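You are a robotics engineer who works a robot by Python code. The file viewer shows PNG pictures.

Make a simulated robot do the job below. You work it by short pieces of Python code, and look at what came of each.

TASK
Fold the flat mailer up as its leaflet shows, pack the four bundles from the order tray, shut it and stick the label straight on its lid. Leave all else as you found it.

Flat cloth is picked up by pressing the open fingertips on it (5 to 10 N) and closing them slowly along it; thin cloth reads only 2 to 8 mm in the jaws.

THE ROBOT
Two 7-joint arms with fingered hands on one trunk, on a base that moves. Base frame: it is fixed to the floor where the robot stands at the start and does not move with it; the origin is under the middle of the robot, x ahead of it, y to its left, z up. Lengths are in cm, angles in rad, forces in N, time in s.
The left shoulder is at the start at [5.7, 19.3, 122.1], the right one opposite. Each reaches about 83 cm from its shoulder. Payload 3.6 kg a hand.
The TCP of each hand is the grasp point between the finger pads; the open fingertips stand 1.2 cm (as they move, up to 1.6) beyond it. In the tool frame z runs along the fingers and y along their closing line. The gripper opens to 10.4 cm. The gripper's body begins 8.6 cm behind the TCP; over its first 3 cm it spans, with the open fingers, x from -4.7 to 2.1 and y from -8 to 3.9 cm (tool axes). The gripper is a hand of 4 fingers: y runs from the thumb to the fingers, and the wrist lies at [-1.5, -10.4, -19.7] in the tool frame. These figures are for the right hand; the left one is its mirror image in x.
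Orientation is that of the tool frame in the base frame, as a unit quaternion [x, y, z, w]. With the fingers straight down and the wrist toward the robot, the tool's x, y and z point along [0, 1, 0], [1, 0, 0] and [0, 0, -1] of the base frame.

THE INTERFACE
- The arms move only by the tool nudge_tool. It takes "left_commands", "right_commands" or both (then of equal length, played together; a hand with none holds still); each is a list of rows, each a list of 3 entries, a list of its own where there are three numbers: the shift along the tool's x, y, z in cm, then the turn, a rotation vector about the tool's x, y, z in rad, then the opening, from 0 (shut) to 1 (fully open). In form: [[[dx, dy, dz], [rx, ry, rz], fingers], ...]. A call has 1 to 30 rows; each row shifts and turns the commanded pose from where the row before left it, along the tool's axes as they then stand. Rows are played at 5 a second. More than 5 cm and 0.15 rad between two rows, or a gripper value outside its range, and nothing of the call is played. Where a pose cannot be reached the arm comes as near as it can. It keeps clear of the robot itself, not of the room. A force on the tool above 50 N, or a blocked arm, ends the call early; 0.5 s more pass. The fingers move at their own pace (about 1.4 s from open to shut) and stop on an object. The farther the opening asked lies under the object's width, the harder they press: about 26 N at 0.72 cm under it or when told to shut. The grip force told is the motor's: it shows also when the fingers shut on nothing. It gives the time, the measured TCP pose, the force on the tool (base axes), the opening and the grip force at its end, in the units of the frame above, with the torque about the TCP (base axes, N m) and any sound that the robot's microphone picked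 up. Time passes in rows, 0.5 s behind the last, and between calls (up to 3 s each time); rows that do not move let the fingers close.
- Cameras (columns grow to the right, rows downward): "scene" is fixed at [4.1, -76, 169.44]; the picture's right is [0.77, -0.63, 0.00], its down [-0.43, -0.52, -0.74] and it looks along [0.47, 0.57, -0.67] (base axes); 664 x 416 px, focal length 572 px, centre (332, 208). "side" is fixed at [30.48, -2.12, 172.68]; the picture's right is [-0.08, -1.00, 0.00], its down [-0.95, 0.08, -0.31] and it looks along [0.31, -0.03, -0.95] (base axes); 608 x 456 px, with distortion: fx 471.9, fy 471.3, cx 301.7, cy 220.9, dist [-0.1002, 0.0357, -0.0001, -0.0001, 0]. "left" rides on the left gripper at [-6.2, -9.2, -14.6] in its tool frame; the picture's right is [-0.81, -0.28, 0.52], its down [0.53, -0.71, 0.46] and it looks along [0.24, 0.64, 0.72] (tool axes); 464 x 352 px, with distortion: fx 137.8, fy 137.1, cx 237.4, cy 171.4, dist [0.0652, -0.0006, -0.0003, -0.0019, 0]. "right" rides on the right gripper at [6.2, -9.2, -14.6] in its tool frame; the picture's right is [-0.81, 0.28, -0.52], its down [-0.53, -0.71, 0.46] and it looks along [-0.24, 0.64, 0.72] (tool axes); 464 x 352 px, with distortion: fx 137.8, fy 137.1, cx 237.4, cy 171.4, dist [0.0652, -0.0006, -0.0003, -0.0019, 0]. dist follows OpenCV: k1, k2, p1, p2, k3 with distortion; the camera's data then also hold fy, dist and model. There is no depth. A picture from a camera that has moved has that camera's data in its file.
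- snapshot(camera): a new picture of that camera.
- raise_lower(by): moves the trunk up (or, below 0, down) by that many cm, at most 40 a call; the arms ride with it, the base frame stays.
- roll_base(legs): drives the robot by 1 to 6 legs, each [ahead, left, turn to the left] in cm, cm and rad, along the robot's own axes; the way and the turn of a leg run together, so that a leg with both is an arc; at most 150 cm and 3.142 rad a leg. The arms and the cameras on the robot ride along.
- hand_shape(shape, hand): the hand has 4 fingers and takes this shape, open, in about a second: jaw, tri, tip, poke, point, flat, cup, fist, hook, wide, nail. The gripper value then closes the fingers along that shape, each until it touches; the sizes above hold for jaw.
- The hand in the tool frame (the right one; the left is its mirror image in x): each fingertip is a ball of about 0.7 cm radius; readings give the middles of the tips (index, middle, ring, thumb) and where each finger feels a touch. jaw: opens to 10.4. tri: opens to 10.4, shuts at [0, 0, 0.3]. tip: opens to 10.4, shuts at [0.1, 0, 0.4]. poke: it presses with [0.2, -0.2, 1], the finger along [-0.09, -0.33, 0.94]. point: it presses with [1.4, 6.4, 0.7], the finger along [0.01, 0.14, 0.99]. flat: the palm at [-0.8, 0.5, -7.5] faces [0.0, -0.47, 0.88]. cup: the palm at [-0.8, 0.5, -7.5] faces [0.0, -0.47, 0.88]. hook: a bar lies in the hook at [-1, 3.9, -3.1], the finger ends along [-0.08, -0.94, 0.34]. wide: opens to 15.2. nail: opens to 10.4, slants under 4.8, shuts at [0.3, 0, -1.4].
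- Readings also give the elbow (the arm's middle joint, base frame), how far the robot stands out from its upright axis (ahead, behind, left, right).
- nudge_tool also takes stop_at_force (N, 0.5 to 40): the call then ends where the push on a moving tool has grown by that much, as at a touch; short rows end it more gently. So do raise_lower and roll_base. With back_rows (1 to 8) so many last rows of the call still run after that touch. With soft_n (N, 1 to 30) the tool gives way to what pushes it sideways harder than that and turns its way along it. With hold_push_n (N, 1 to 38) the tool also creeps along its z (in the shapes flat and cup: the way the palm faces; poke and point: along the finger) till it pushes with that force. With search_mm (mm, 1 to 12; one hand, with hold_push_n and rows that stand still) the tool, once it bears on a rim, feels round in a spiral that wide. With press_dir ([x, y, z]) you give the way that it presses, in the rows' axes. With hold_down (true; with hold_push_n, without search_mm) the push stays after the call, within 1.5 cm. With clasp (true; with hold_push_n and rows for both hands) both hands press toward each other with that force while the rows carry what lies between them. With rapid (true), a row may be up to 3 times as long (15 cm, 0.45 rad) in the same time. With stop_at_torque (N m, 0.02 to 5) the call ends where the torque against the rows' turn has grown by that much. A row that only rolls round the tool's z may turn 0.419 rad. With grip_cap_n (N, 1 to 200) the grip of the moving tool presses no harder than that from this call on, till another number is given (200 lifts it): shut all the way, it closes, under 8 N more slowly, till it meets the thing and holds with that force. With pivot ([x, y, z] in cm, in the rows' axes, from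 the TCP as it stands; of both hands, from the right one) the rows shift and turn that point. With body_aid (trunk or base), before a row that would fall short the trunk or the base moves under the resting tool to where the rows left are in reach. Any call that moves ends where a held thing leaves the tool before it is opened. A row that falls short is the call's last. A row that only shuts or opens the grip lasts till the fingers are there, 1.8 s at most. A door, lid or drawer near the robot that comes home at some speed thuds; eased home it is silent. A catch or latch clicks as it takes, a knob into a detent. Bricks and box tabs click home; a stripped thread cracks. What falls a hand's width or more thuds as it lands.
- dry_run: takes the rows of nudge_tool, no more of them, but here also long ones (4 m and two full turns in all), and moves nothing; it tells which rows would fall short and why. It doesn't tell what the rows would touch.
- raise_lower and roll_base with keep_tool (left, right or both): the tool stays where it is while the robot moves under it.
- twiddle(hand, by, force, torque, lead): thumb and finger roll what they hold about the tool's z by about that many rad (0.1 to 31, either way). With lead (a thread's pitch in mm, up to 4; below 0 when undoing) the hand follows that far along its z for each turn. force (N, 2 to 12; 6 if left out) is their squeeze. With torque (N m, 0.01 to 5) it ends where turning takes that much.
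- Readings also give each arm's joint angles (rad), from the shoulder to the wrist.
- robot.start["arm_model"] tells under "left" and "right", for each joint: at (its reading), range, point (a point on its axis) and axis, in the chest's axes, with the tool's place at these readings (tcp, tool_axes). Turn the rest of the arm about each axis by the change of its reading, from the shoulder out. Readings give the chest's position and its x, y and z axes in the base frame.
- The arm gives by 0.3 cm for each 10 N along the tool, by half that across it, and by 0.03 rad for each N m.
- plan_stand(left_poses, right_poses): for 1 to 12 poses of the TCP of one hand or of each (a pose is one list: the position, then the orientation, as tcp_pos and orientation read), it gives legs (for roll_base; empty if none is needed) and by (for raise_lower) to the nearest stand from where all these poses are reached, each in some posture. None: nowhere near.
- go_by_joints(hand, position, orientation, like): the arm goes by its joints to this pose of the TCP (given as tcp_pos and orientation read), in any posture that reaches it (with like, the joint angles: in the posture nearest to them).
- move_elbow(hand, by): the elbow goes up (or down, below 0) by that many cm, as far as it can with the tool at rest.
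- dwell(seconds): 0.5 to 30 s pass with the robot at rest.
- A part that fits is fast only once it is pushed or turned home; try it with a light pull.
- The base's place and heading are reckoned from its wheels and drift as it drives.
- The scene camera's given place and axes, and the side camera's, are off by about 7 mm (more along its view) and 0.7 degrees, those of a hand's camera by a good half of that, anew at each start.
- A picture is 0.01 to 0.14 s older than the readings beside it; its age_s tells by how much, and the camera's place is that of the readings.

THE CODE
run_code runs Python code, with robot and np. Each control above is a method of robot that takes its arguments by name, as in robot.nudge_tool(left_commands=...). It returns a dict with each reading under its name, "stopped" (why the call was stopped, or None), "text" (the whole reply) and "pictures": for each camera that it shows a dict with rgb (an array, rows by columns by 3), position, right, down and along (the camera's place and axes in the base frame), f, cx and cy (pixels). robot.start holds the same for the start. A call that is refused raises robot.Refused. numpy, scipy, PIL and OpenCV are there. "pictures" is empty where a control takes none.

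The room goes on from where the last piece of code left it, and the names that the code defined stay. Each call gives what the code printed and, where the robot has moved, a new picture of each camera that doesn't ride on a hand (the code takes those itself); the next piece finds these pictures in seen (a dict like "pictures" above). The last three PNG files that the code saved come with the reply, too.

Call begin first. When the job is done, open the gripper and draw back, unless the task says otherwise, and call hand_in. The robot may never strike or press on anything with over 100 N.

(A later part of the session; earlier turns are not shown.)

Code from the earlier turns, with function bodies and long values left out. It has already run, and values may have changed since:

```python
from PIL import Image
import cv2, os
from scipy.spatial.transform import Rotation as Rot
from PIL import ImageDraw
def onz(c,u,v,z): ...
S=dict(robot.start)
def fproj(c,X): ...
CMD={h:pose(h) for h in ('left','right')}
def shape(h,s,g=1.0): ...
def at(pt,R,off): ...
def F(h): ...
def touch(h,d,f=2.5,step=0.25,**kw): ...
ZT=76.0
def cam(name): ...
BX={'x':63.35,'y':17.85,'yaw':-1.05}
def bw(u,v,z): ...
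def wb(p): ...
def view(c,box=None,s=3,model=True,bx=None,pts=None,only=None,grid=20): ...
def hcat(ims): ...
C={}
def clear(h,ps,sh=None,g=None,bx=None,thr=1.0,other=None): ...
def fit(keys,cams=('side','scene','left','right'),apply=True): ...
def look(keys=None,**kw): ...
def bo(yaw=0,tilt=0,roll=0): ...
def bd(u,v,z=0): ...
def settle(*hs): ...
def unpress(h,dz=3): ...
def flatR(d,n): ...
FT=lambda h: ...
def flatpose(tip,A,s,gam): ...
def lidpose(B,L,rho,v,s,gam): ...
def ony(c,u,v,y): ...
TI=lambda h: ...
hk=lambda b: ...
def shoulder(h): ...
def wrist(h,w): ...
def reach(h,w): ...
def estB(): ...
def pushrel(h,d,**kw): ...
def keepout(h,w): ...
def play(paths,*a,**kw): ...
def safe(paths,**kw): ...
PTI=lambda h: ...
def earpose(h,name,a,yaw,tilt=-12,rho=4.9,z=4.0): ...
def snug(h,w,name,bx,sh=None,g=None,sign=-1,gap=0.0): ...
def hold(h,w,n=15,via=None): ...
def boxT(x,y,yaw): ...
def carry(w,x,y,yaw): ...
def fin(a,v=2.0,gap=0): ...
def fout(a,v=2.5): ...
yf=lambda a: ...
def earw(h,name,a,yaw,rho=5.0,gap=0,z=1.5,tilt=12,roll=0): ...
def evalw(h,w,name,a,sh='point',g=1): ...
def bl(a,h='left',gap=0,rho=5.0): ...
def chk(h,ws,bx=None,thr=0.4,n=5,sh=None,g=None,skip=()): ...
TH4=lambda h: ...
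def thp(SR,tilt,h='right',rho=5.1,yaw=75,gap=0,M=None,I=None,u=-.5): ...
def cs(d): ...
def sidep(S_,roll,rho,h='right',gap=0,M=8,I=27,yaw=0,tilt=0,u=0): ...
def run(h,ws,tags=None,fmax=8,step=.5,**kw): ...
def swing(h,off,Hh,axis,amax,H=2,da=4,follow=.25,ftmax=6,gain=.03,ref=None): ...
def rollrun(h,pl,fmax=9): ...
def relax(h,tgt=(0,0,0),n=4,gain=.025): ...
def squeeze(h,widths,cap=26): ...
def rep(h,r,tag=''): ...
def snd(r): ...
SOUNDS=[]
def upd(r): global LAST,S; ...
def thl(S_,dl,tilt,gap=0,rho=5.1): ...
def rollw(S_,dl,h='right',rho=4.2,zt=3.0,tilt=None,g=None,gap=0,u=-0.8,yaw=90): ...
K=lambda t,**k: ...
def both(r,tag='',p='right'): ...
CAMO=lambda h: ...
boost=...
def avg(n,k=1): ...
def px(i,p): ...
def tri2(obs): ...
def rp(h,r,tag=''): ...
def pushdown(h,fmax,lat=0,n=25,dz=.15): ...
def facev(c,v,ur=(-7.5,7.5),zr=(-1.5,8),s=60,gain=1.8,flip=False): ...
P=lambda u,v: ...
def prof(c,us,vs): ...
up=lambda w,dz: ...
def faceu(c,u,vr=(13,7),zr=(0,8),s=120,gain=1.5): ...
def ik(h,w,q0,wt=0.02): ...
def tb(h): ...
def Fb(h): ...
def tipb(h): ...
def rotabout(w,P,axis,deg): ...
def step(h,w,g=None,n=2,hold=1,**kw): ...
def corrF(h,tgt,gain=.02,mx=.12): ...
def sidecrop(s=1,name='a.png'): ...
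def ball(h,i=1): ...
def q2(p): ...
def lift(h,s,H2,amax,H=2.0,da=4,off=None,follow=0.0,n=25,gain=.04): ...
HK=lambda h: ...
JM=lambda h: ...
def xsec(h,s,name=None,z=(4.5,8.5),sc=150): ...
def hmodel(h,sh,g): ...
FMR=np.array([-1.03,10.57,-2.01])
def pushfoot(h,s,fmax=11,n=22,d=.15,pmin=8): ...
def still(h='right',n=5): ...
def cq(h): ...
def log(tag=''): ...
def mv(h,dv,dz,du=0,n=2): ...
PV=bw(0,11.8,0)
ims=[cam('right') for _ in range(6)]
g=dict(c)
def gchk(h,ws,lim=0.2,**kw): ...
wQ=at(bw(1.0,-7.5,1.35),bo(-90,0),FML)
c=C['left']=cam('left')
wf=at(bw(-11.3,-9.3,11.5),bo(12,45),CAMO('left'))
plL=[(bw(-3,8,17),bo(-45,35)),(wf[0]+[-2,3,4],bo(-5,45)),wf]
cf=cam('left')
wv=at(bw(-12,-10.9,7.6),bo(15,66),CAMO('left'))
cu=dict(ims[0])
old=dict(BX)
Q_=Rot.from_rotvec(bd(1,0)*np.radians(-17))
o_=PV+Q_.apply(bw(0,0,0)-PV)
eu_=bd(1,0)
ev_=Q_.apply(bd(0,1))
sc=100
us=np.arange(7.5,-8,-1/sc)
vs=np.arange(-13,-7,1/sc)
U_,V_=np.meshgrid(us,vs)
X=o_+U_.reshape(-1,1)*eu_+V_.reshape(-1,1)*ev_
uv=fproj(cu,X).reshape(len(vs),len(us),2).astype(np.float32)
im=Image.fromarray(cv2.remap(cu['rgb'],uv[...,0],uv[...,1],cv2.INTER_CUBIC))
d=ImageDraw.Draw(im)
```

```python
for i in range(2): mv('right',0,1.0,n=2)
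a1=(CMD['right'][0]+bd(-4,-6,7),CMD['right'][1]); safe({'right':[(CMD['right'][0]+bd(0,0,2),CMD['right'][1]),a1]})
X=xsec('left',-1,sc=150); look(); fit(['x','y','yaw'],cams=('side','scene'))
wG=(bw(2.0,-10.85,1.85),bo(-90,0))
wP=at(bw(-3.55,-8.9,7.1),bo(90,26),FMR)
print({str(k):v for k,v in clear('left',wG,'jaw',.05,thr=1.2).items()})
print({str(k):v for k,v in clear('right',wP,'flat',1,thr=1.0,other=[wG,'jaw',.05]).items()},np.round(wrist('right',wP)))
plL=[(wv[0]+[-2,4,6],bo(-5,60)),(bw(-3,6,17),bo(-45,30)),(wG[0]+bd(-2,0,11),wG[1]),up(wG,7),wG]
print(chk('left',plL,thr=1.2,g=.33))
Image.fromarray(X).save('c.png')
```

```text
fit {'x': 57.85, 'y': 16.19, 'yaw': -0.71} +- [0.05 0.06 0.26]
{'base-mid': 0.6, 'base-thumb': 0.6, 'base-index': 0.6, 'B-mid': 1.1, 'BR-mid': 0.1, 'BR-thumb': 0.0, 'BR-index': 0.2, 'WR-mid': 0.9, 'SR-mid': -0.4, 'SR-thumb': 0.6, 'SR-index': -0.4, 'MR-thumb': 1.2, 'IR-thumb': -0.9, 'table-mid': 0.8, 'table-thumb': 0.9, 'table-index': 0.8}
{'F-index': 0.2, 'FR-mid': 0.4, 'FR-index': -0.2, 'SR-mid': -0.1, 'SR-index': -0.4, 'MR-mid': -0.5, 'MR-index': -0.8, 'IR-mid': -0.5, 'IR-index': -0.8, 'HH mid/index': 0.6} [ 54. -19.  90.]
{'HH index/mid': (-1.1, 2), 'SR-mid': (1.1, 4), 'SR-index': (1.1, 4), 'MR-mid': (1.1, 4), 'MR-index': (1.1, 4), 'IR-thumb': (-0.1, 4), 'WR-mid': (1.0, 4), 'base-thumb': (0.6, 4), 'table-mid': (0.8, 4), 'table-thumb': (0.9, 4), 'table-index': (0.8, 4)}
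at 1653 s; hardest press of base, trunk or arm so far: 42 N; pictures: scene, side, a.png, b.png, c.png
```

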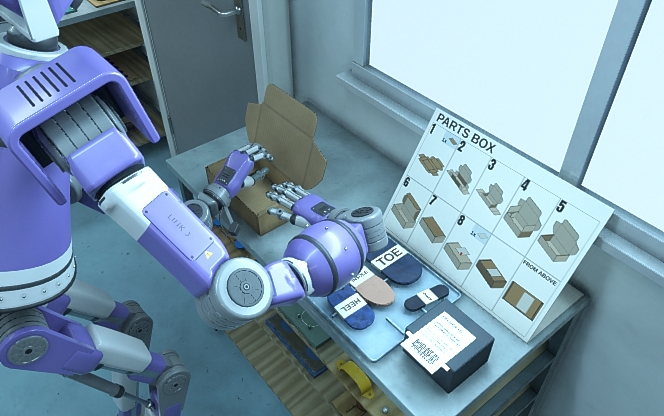

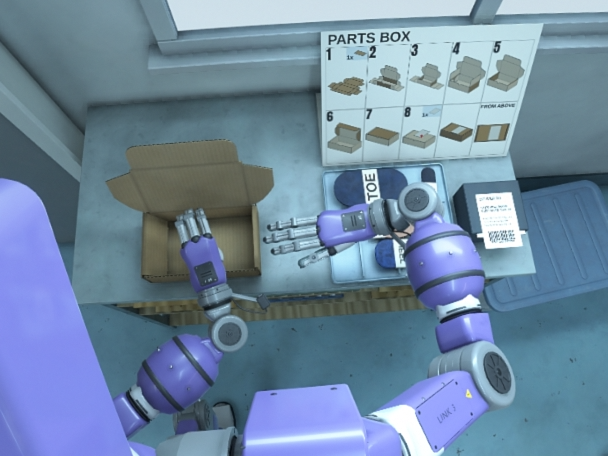

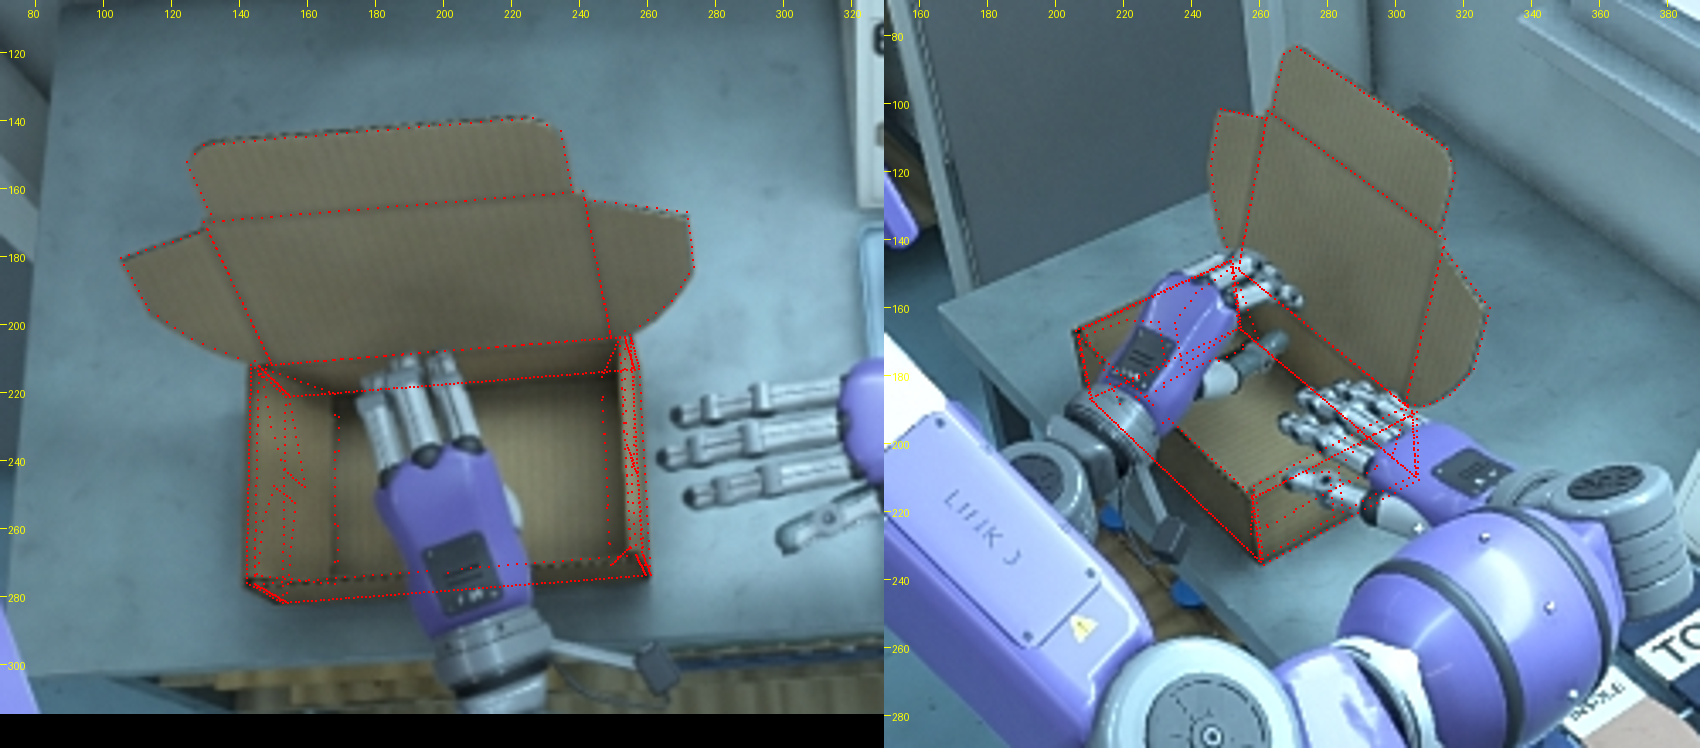

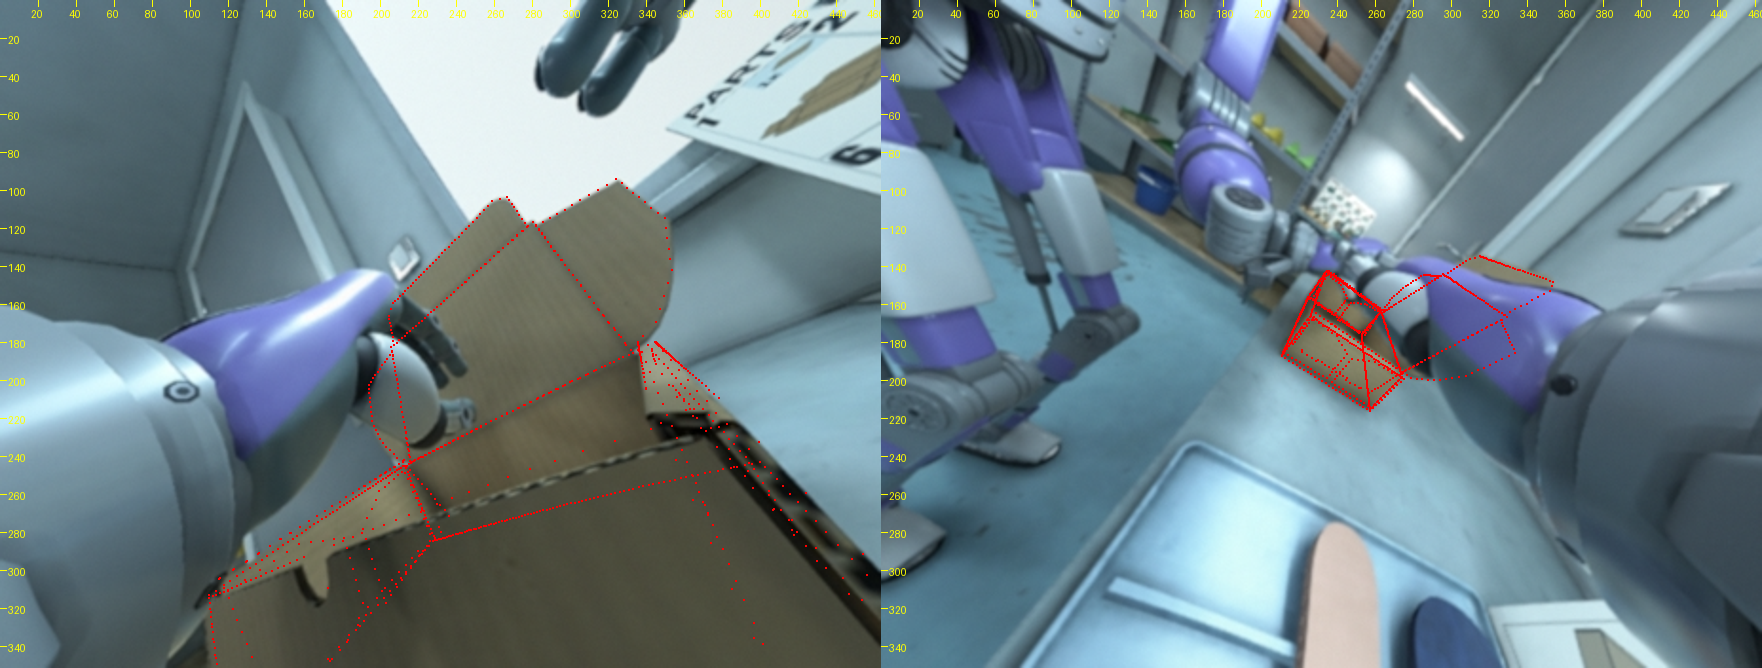

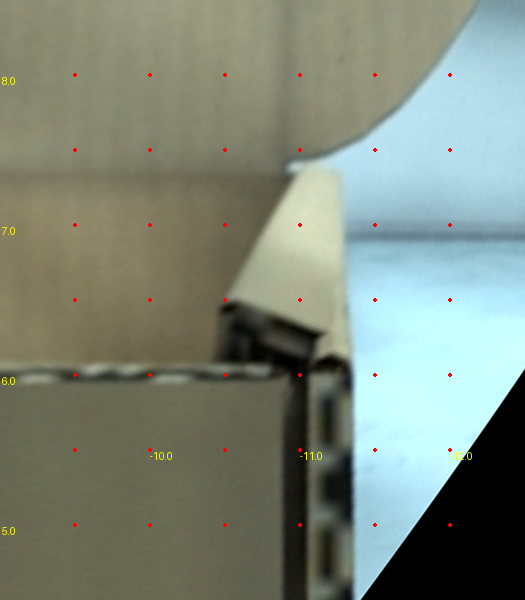

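```python
a1=(wP[0]+bd(-4,-9,6),wP[1]); safe({'right':[a1]})
BX.update(IR=102,MR=71)
print(gchk('left',plL,lim=.3,g=.33)); safe({'left':plL[:3]},grip=.33); safe({'left':plL[3:]},step=1.0); settle('left'); print(Fb('left'),tb('left'))
r=step('left',CMD['left'],g=.2,n=1,hold=2); r=step('left',CMD['left'],g=0,n=1,hold=9,grip_cap_n=2.6)
print(Fb('left'),tb('left'),S['left_gripper_width'],S['left_grasp_force'])
C['side']=cam('side'); C['scene']=cam('scene'); fit(['x','y','yaw'],cams=('side','scene')); print(tb('left'))
wP=at(bw(-3.55,-8.9,7.1),bo(88,26),FMR)
pl2=[(wP[0]+bd(-2,0,3),wP[1]),up(wP,1.8)]; print(gchk('right',pl2,lim=.2)); safe({'right':pl2},step=1.5); settle('right')
r=touch('right',[0,0,-2.2],f=2,step=.2); still(); print('P',Fb('right'),tb('right'),'L',Fb('left'),tb('left'))
look(sb=(190,170,330,300))
```

```text
{'IR-thumb': (0.8, 4), 'base-thumb': (0.6, 4), 'WR-mid': (1.0, 4), 'table-mid': (0.8, 4), 'table-thumb': (0.9, 4), 'table-index': (0.8, 4)}
[ 0.1  0.1 -0.3] []
[0.3 0.1 0.1] [None, [3.07, -11.01, 1.56], None, [1.98, -10.07, 1.71]] 0.86 2.5
fit {'x': 57.75, 'y': 16.61, 'yaw': -0.25} +- [0.05 0.08 0.35]
[None, [3.08, -11.46, 1.56], None, [2.01, -10.5, 1.71]]
{'HH mid/thumb': (1.4, 1), 'HH mid/index': (0.7, 1), 'MR-index': (0.9, 1), 'IR-index': (0.9, 1)}
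P [0.4 1.3 3.1] [[-5.6, -10.83, 6.75], None, None, None] L [-0.   0.9  0.2] [None, [3.21, -11.44, 1.58], None, [2.04, -10.5, 1.66]]
at 1674 s; hardest press of base, trunk or arm so far: 42 N; pictures: scene, side, a.png, b.png
```

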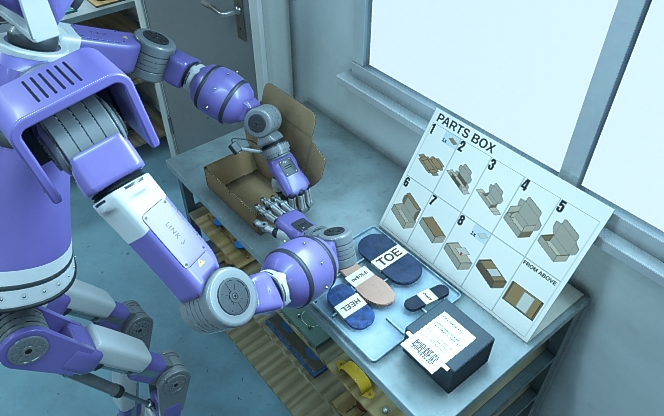

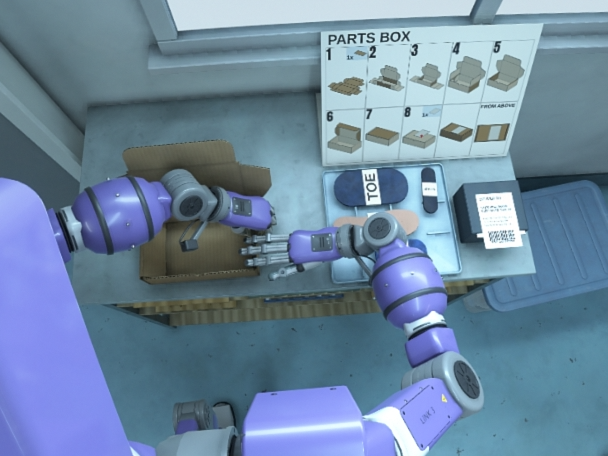

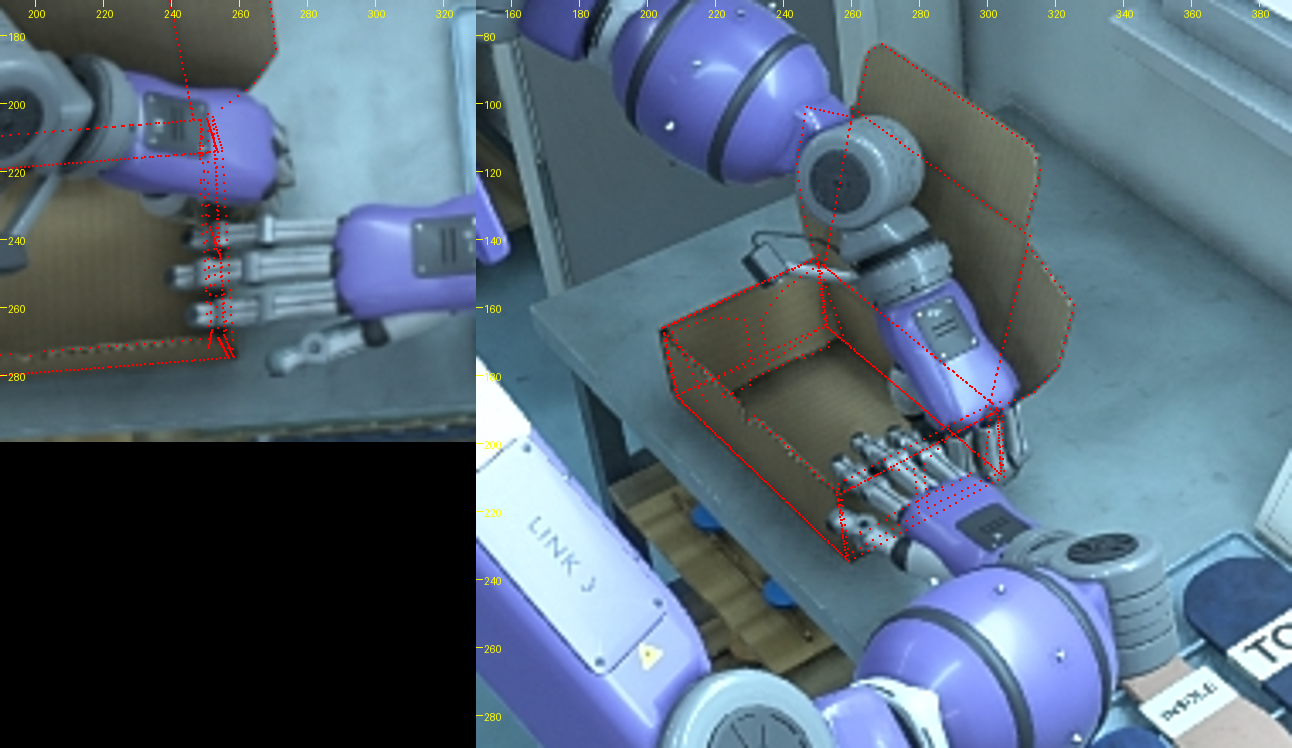

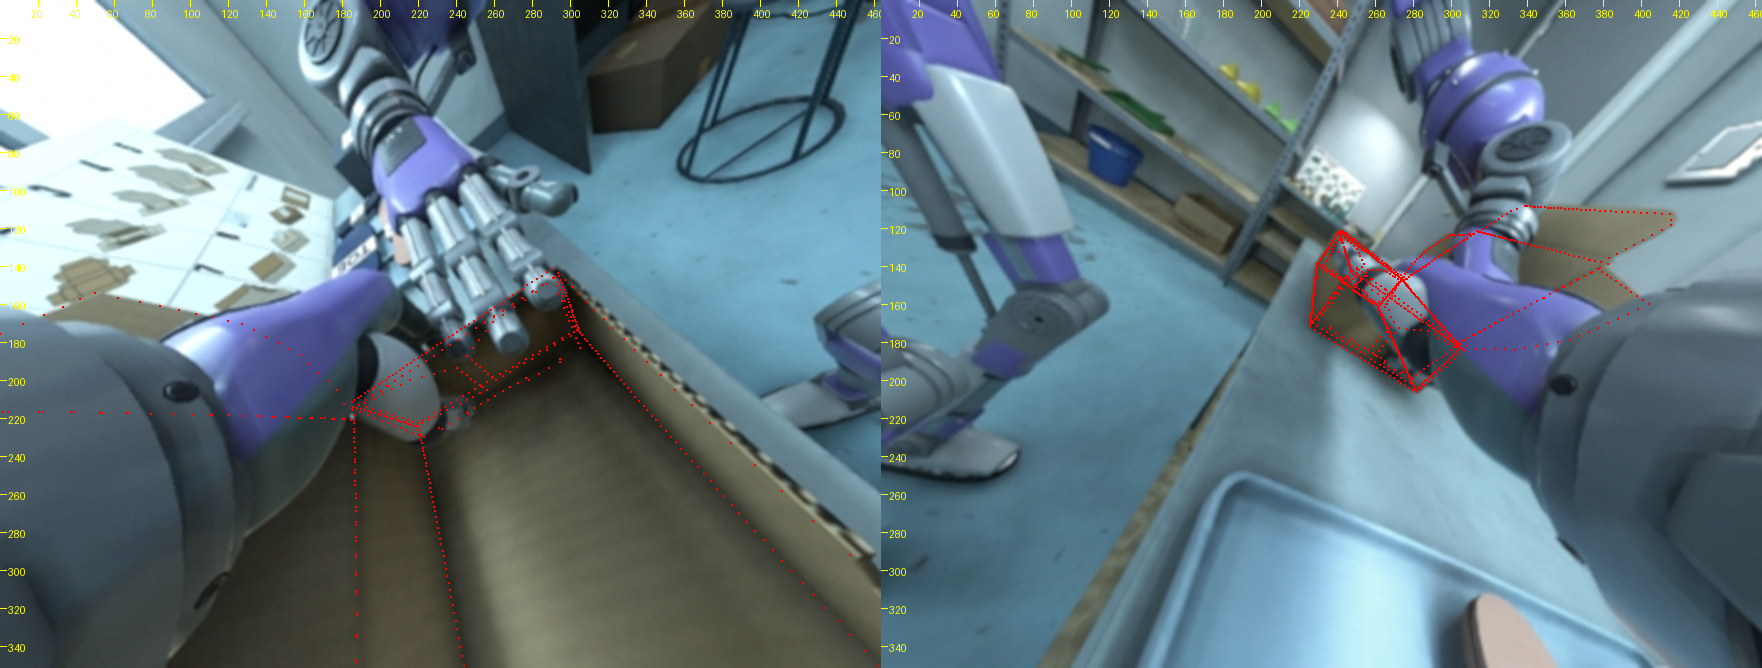

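```python
def thick(h):
    t=tb(h); 
    if len(t)<4 or t[3] is None or not any(t[:3]): return None
    return round(abs(np.mean([a[1] for a in t[:3] if a])-t[3][1]),2)
def pressfold(P,Q,s,fmax=43,dz=.25,n=20):
    for i in range(n):
        f=Fb(P); r=mv(P,np.clip((f[1]-s*1.0)*.03,-.1,.1),-dz,du=np.clip(f[0]*.03,-.08,.08),n=1)
        t=[a for a in tb(P) if a]
        print(i,'P',Fb(P),len(t),np.round(np.mean(t,0),2) if t else None,'Q',Fb(Q),thick(Q),round(S[Q+'_gripper_width'],2),S[Q+'_grasp_force'])
        if r['stopped'] or F(P)[2]>fmax or SOUNDS or np.linalg.norm(F(P)[:2])>9 or F(P)[2]<2: break
pressfold('right','left',-1)
c=C['left']=cam('left'); Image.fromarray(view(boost(c,2.2),(215,135,325,235),9,False)).save('a.png')
```

```text
0 P [0.4 0.8 3.6] 2 [ -3.53 -10.75   6.74] Q [0.4 0.3 0. ] 0.89 0.86 2.2
1 P [-0.1  1.5  6.6] 2 [ -3.49 -10.7    6.84] Q [1.2 0.7 0.6] 0.89 0.86 2.9
2 P [-0.7  1.   9.8] 2 [ -3.51 -10.81   6.94] Q [ 1.1 -0.8  0. ] 0.92 0.86 2.5
3 P [-0.   0.9 12.6] 3 [ -3.49 -10.8    6.97] Q [ 0.  -0.3 -0.2] 1.05 0.86 2.7
4 P [ 0.6  0.  15.5] 3 [ -3.45 -10.72   6.87] Q [ 1.7 -0.2  0. ] 0.93 0.86 2.4
5 P [-0.2  1.5 18. ] 3 [ -3.36 -10.81   6.86] Q [ 0.5 -0.4 -0.6] 0.89 0.86 3.0
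6 P [-2.3  1.1 21.3] 3 [ -3.54 -10.84   6.77] Q [ 0.1 -0.8 -0.6] 0.94 0.86 2.9
7 P [-0.3  2.  24.8] 3 [ -3.52 -10.87   6.9 ] Q [ 0.8 -0.8  0.5] 0.95 0.86 2.5
8 P [-1.4  0.1 28. ] 3 [ -3.55 -10.77   6.88] Q [ 1.  -1.1  0.4] 0.89 0.86 2.3
9 P [ 0.2  0.2 32.1] 3 [ -3.36 -10.75   6.68] Q [ 1.3 -0.8  0.5] 1.0 0.86 3.1
10 P [-0.8  1.2 33.8] 3 [ -3.37 -10.86   6.81] Q [1.4 0.1 0.4] 0.88 0.86 2.7
11 P [-2.   0.3 37.3] 3 [ -3.46 -10.91   6.79] Q [ 1.3 -0.8  0.2] 0.82 0.85 2.5
12 P [-0.6  0.5 39.8] 3 [ -3.52 -10.74   6.89] Q [ 1.6 -1.2 -0.3] 0.94 0.85 1.9
13 P [-1.1 -0.6 45.1] 3 [ -3.5  -10.71   6.81] Q [ 1.8 -0.2 -0.5] 0.88 0.86 2.6
at 1694 s; hardest press of base, trunk or arm so far: 42 N; pictures: scene, side, a.png
```

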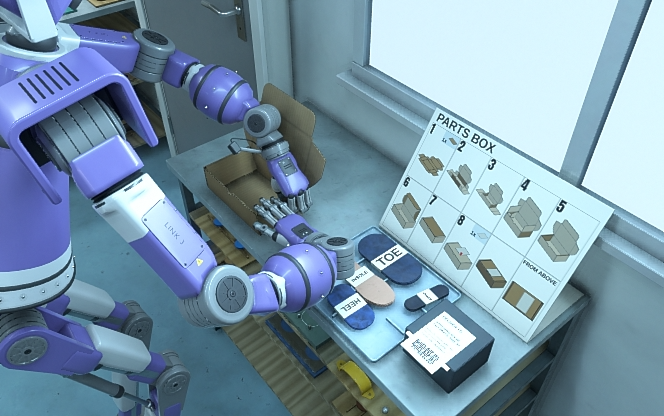

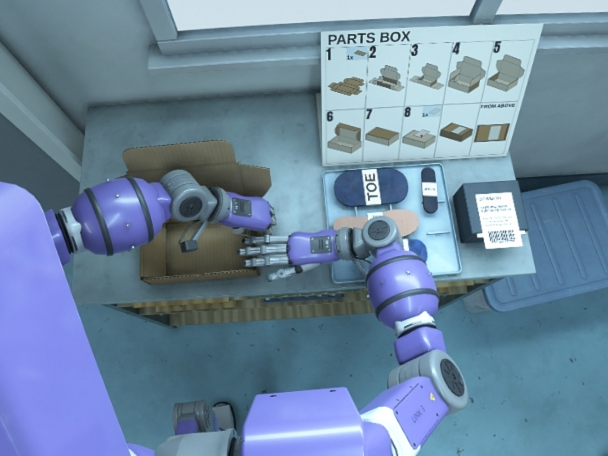

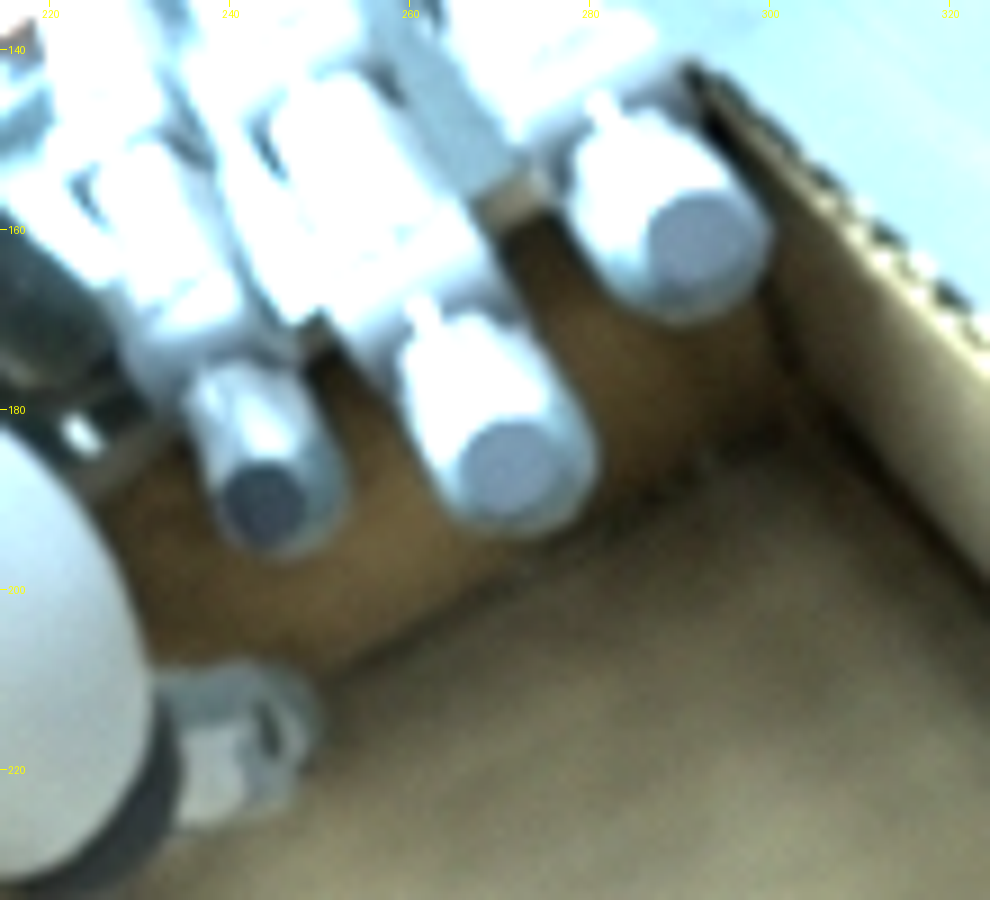

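```python
mv('right',0,.3,n=1)
r=step('left',CMD['left'],g=.25,n=1,hold=3,grip_cap_n=14); print(Fb('left'),tb('left'),'P',Fb('right'))
p0=(CMD['left'][0]+bd(.4,0,0),CMD['left'][1]); safe({'left':[p0,up(p0,8.5)]},step=1.0)
wf=at(bw(-11.3,-8.8,11.5),bo(12,45),CAMO('left'))
plL=[(bw(-1,0,15),bo(-70,20)),(bw(-3,8,17),bo(-45,35)),(wf[0]+[-2,3,4],bo(-5,45)),wf]
print(gchk('left',plL,lim=.5,g=.2)); safe({'left':plL},grip=.15); settle('left'); cf=cam('left')
wv=at(bw(-12,-10.9,7.0),bo(15,68),CAMO('left')); print(gchk('left',[wv],lim=.3)); safe({'left':[wv]},step=1.5); settle('left')
X=xsec('left',-1,sc=220,z=(5,8.3)); print('P',Fb('right'),tb('right'))
Image.fromarray(hcat([X,view(boost(cf,2.2),(310,170,460,330),4.8,False)])).save('a.png')
```

```text
[ 0.9  0.  -0.2] [] P [-0.9 -2.  39.2]
{'Lid-index': (0.8, 3)}
{'HH cam/thumb': (2.0, 0)}
P [-0.4 -2.1 38.9] [[-5.67, -10.72, 6.75], [-3.52, -10.71, 6.84], [-1.34, -10.72, 6.9], None]
at 1707 s; hardest press of base, trunk or arm so far: 42 N; pictures: scene, side, a.png
```

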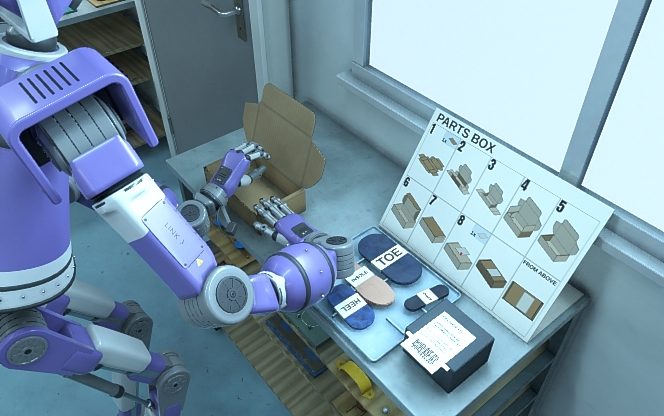

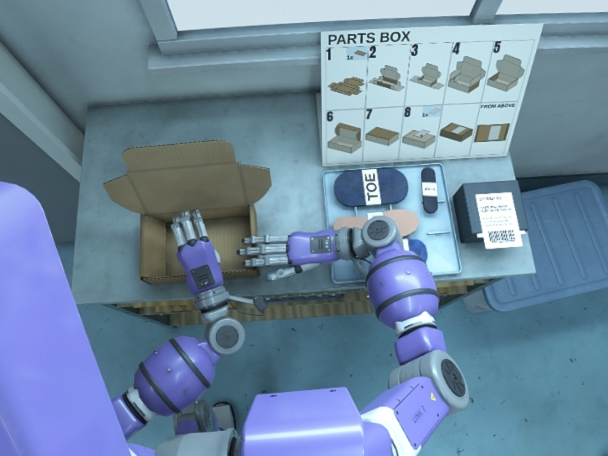

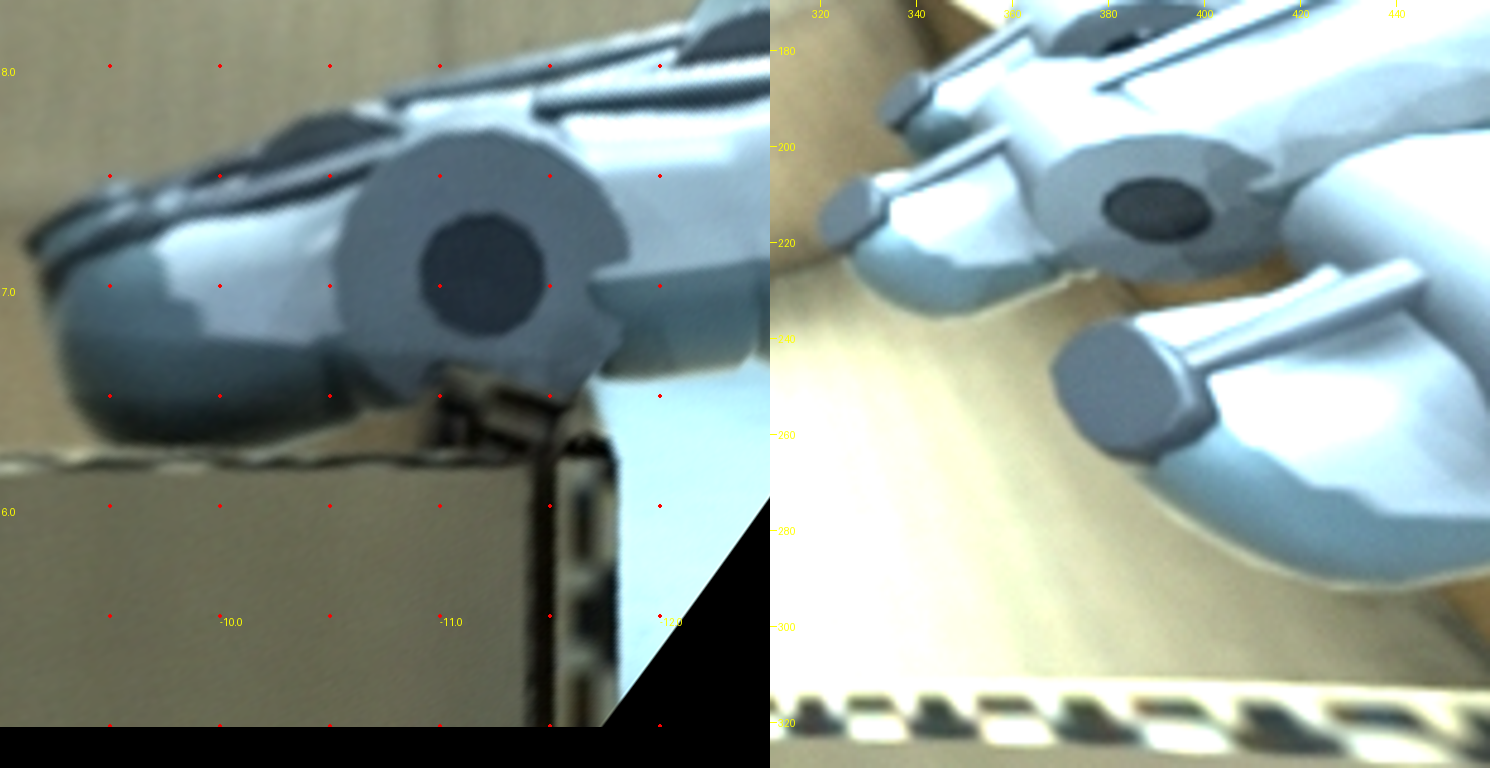

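```python
ims=[]
for i in range(5):
    r=upd(robot.dwell(seconds=12)); print(S['time_s'],Fb('right'),r['stopped'])
    ims.append(faceu(cam('left'),-6.4,(-10.2,-12.2),(5.4,7.2),180,2.2))
    if SOUNDS: break
Image.fromarray(hcat(ims)).save('a.png')
```

```text
1718.6 [-0.1 -0.7 39.3] None
1730.6 [-0.2 -0.4 39. ] None
1742.6 [-1.1 -0.9 39. ] None
1754.6 [-0.4 -1.2 39.9] None
1766.6 [-0.8 -0.2 41.3] None
at 1767 s; hardest press of base, trunk or arm so far: 42 N; pictures: scene, side, a.png
```

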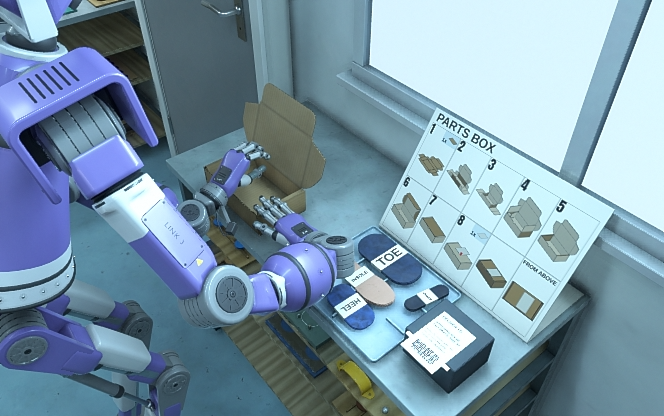

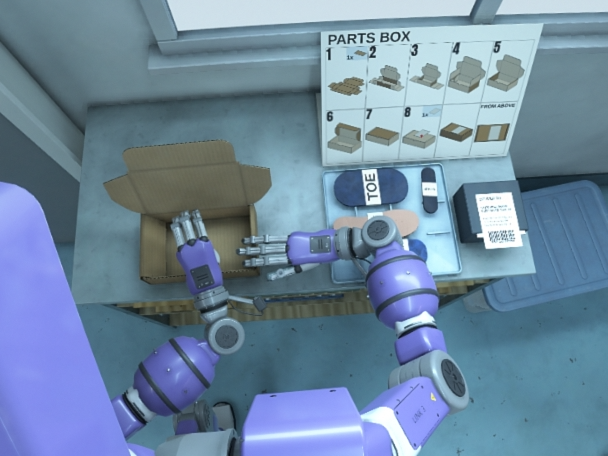

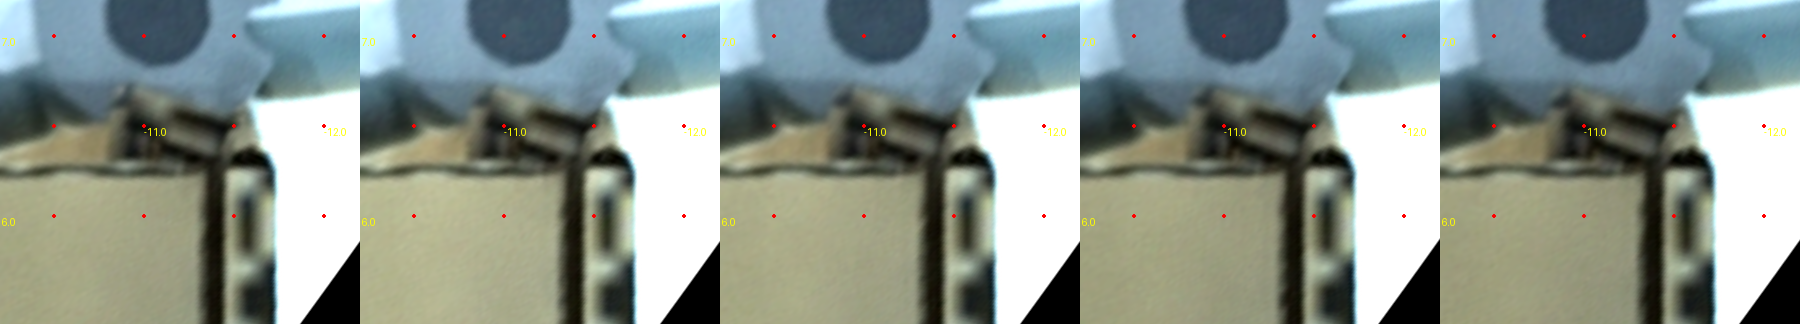

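```python
print([np.round(wb(onz(cf,u,v,ZT+.35)),2) for u,v in ((436,284),(458,308))])
def avgcam(h,n=5):
    ii=[cam(h) for _ in range(n)]; c=dict(ii[0]); c['f32']=np.mean([np.asarray(i['rgb'],float) for i in ii],0); c['rgb']=c['f32'].astype(np.uint8); return c
def gam(c,top=110,p=.75):
    o=dict(c); o['rgb']=(255*np.clip(c.get('f32',np.asarray(c['rgb'],float))/top,0,1)**p).astype(np.uint8); return o
def topb(c,z,ur=(-7,7),vr=(-7,-13),sc=100):
    us=np.arange(ur[0],ur[1],1/sc); vs=np.arange(vr[1],vr[0],1/sc) if vr[1]<vr[0] else np.arange(vr[1],vr[0],-1/sc); U_,V_=np.meshgrid(us,vs)
    X=bw(0,0,z)+U_.reshape(-1,1)*bd(1,0)+V_.reshape(-1,1)*bd(0,1); uv=fproj(c,X).reshape(len(vs),len(us),2).astype(np.float32)
    im=Image.fromarray(cv2.remap(c['rgb'],uv[...,0],uv[...,1],cv2.INTER_CUBIC)); d=ImageDraw.Draw(im)
    for u in range(int(ur[0])+1,int(ur[1])):
        for v in np.arange(min(vr),max(vr),.5):
            a,b=(u-ur[0])*sc,abs(v-vr[1])*sc; d.ellipse([a-1.5,b-1.5,a+1.5,b+1.5],fill=(255,0,0))
            if u==int(ur[0])+1: d.text((a,b),str(v),fill=(255,0,0))
        d.text(((u-ur[0])*sc,2),str(u),fill=(255,0,0))
    return np.array(im)
res=[]
for yaw in (-20,-35,-50,-65):
  for tilt in (30,40,50):
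    for z in (8.5,10,11.5):
      for v in (-5,-3,-1):
        for u in (-9,-7,-5):
          w=at(bw(u,v,z),bo(yaw,tilt),CAMO('left'))
          tgt=bw(2,-10.3,.3)-bw(u,v,z); ax=w[1].apply([.24,.64,.72]); ang=np.degrees(np.arccos(tgt@ax/np.linalg.norm(tgt)))
          if ang>45: continue
          cl=clear('left',w,'jaw',.15,thr=.7,other=True); hh=[x for k,x in cl.items() if str(k).startswith('HH')][0]
          if len(cl)==1 and hh>1.0: res.append((round(np.linalg.norm(tgt),1),yaw,tilt,u,v,z,round(ang),hh))
res.sort(); print(res[:10])
```

```text
[array([ -1.15, -10.58,   0.35]), array([ -2.25, -10.53,   0.35])]
[(np.float64(16.6), -65, 40, -9, -5, 11.5, 41, 1.9)]
at 1767 s; hardest press of base, trunk or arm so far: 42 N; pictures: none, as the robot has not moved
```

```python
w=at(bw(-9,-5,11.5),bo(-65,40),CAMO('left'))
plL=[(wv[0]+[-2,3,6],bo(0,55)),(bw(-1,3,15),bo(-30,45)),(w[0]+bd(0,4,6),w[1]),w]
print(gchk('left',plL,lim=.3)); t=play({'left':plL},dry=True); print(t[:200])
safe({'left':plL},step=2); settle('left'); cg=avgcam('left'); print(Fb('right'))
Image.fromarray(hcat([view(boost(cg,1.6),None,1.6,False),topb(gam(cg),.3,sc=80)])).save('a.png')
```

```text
{'WR-mid': (0.4, 3), 'SR-thumb': (0.8, 3), 'MR-thumb': (0.8, 3), 'HH thumb/mid': (1.9, 3)}
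every row is in reach
left fingertips at the last pose, as now bent (base frame): [[61.3, -2.2, 82.9], [62.9, -1.4, 83.0], [64.3, -0.5, 83.3], [60.8, 0.4, 81.0]]
[-1.4 -1.  41. ]
at 1771 s; hardest press of base, trunk or arm so far: 42 N; pictures: scene, side, a.png
```

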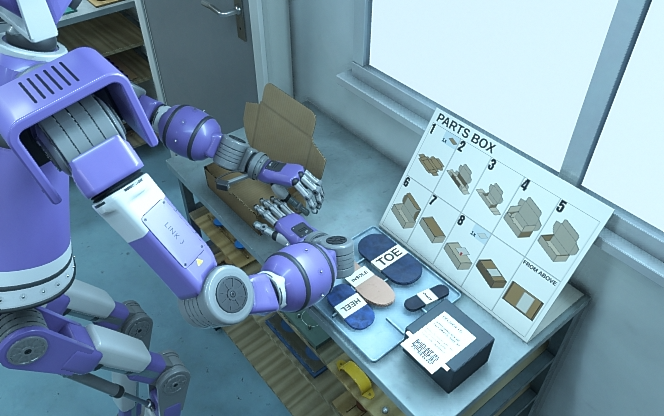

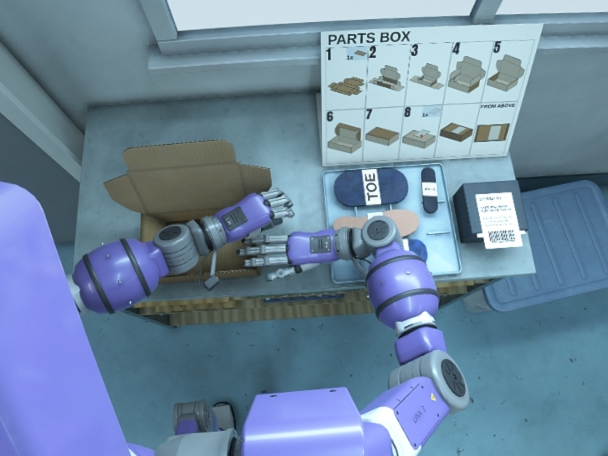

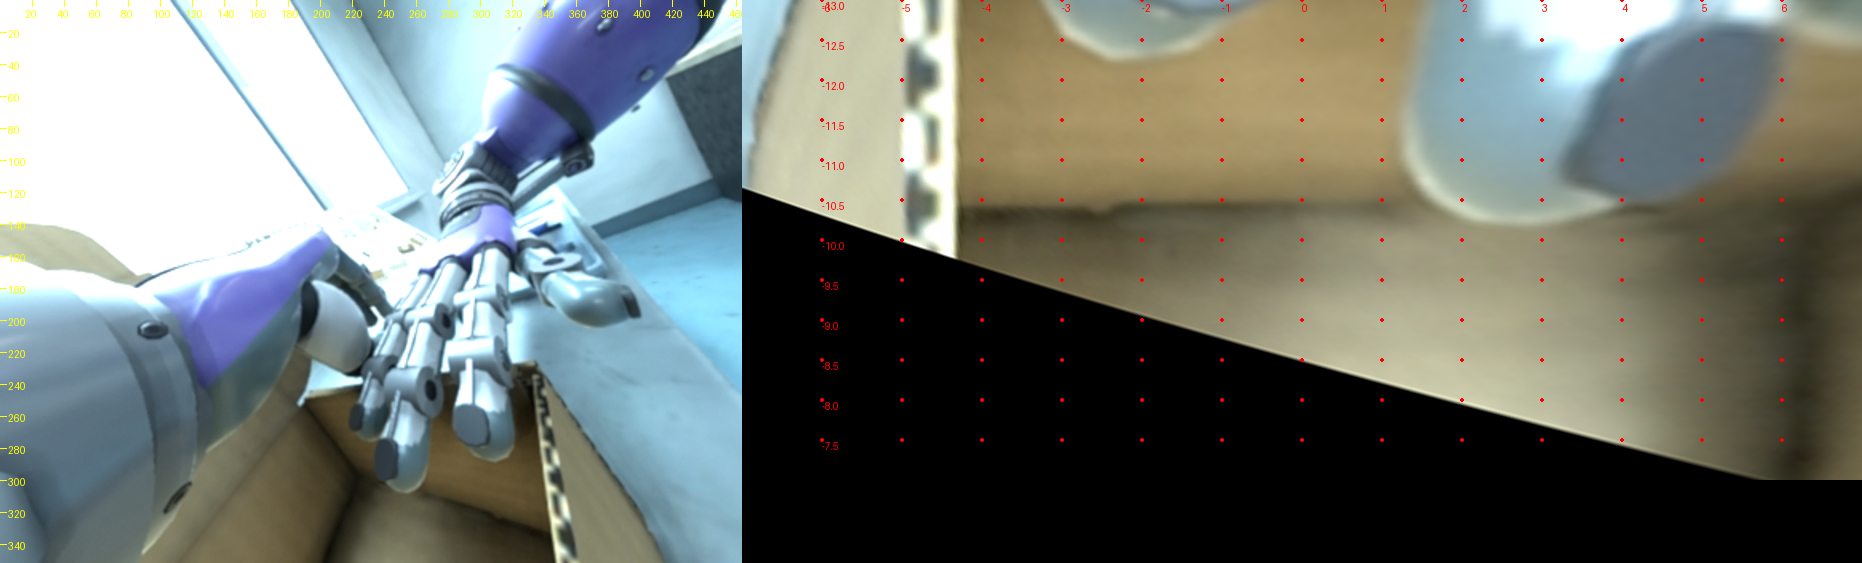

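```python
plL=[(w[0]+bd(0,4,6),w[1]),(bw(0,-4,15),bo(-80,15))]
safe({'left':plL},step=2)
for i in range(5): mv('right',0,.9,n=2)
print(Fb('right'))
safe({'right':[(wP[0]+bd(-2,0,3),wP[1]),a1]},step=1.5)
C['side']=cam('side'); C['scene']=cam('scene'); fit(['x','y','yaw'],cams=('side','scene'))
wG=(bw(2.0,-10.95,1.85),bo(-90,0))
print(gchk('left',[up(wG,8),wG],lim=.2,g=.33)); safe({'left':[up(wG,8)]},grip=.33); safe({'left':[wG]},step=1.0); settle('left')
r=step('left',CMD['left'],g=.2,n=1,hold=2)
ims=[]
for cap in (8,3.5):
    r=step('left',CMD['left'],g=0,n=1,hold=9,grip_cap_n=cap); print(cap,Fb('left'),tb('left'),thick('left'),S['left_gripper_width'],S['left_grasp_force'])
    ims.append(view(gam(avgcam('left',3),90),(235,165,315,225),11,False))
Image.fromarray(hcat(ims)).save('a.png')
```

```text
[0.3 0.  0.1]
fit {'x': 57.7, 'y': 16.56, 'yaw': -0.51} +- [0.05 0.06 0.32]
{'IR-thumb': (0.7, 1), 'base-thumb': (0.6, 1), 'WR-mid': (1.0, 1), 'table-mid': (0.8, 1), 'table-thumb': (0.9, 1), 'table-index': (0.8, 1)}
8 [-0.2  0.2  0.6] [[1.24, -11.26, 1.56], [3.09, -11.1, 1.53], [4.68, -10.85, 1.93], [1.93, -10.28, 1.58]] 0.79 0.39 7.8
3.5 [-0.8  0.6  0.3] [[1.32, -11.23, 1.54], [3.0, -11.02, 1.65], [4.59, -10.95, 1.93], [2.12, -10.28, 1.68]] 0.79 0.62 2.8
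at 1794 s; hardest press of base, trunk or arm so far: 42 N; pictures: scene, side, a.png
```

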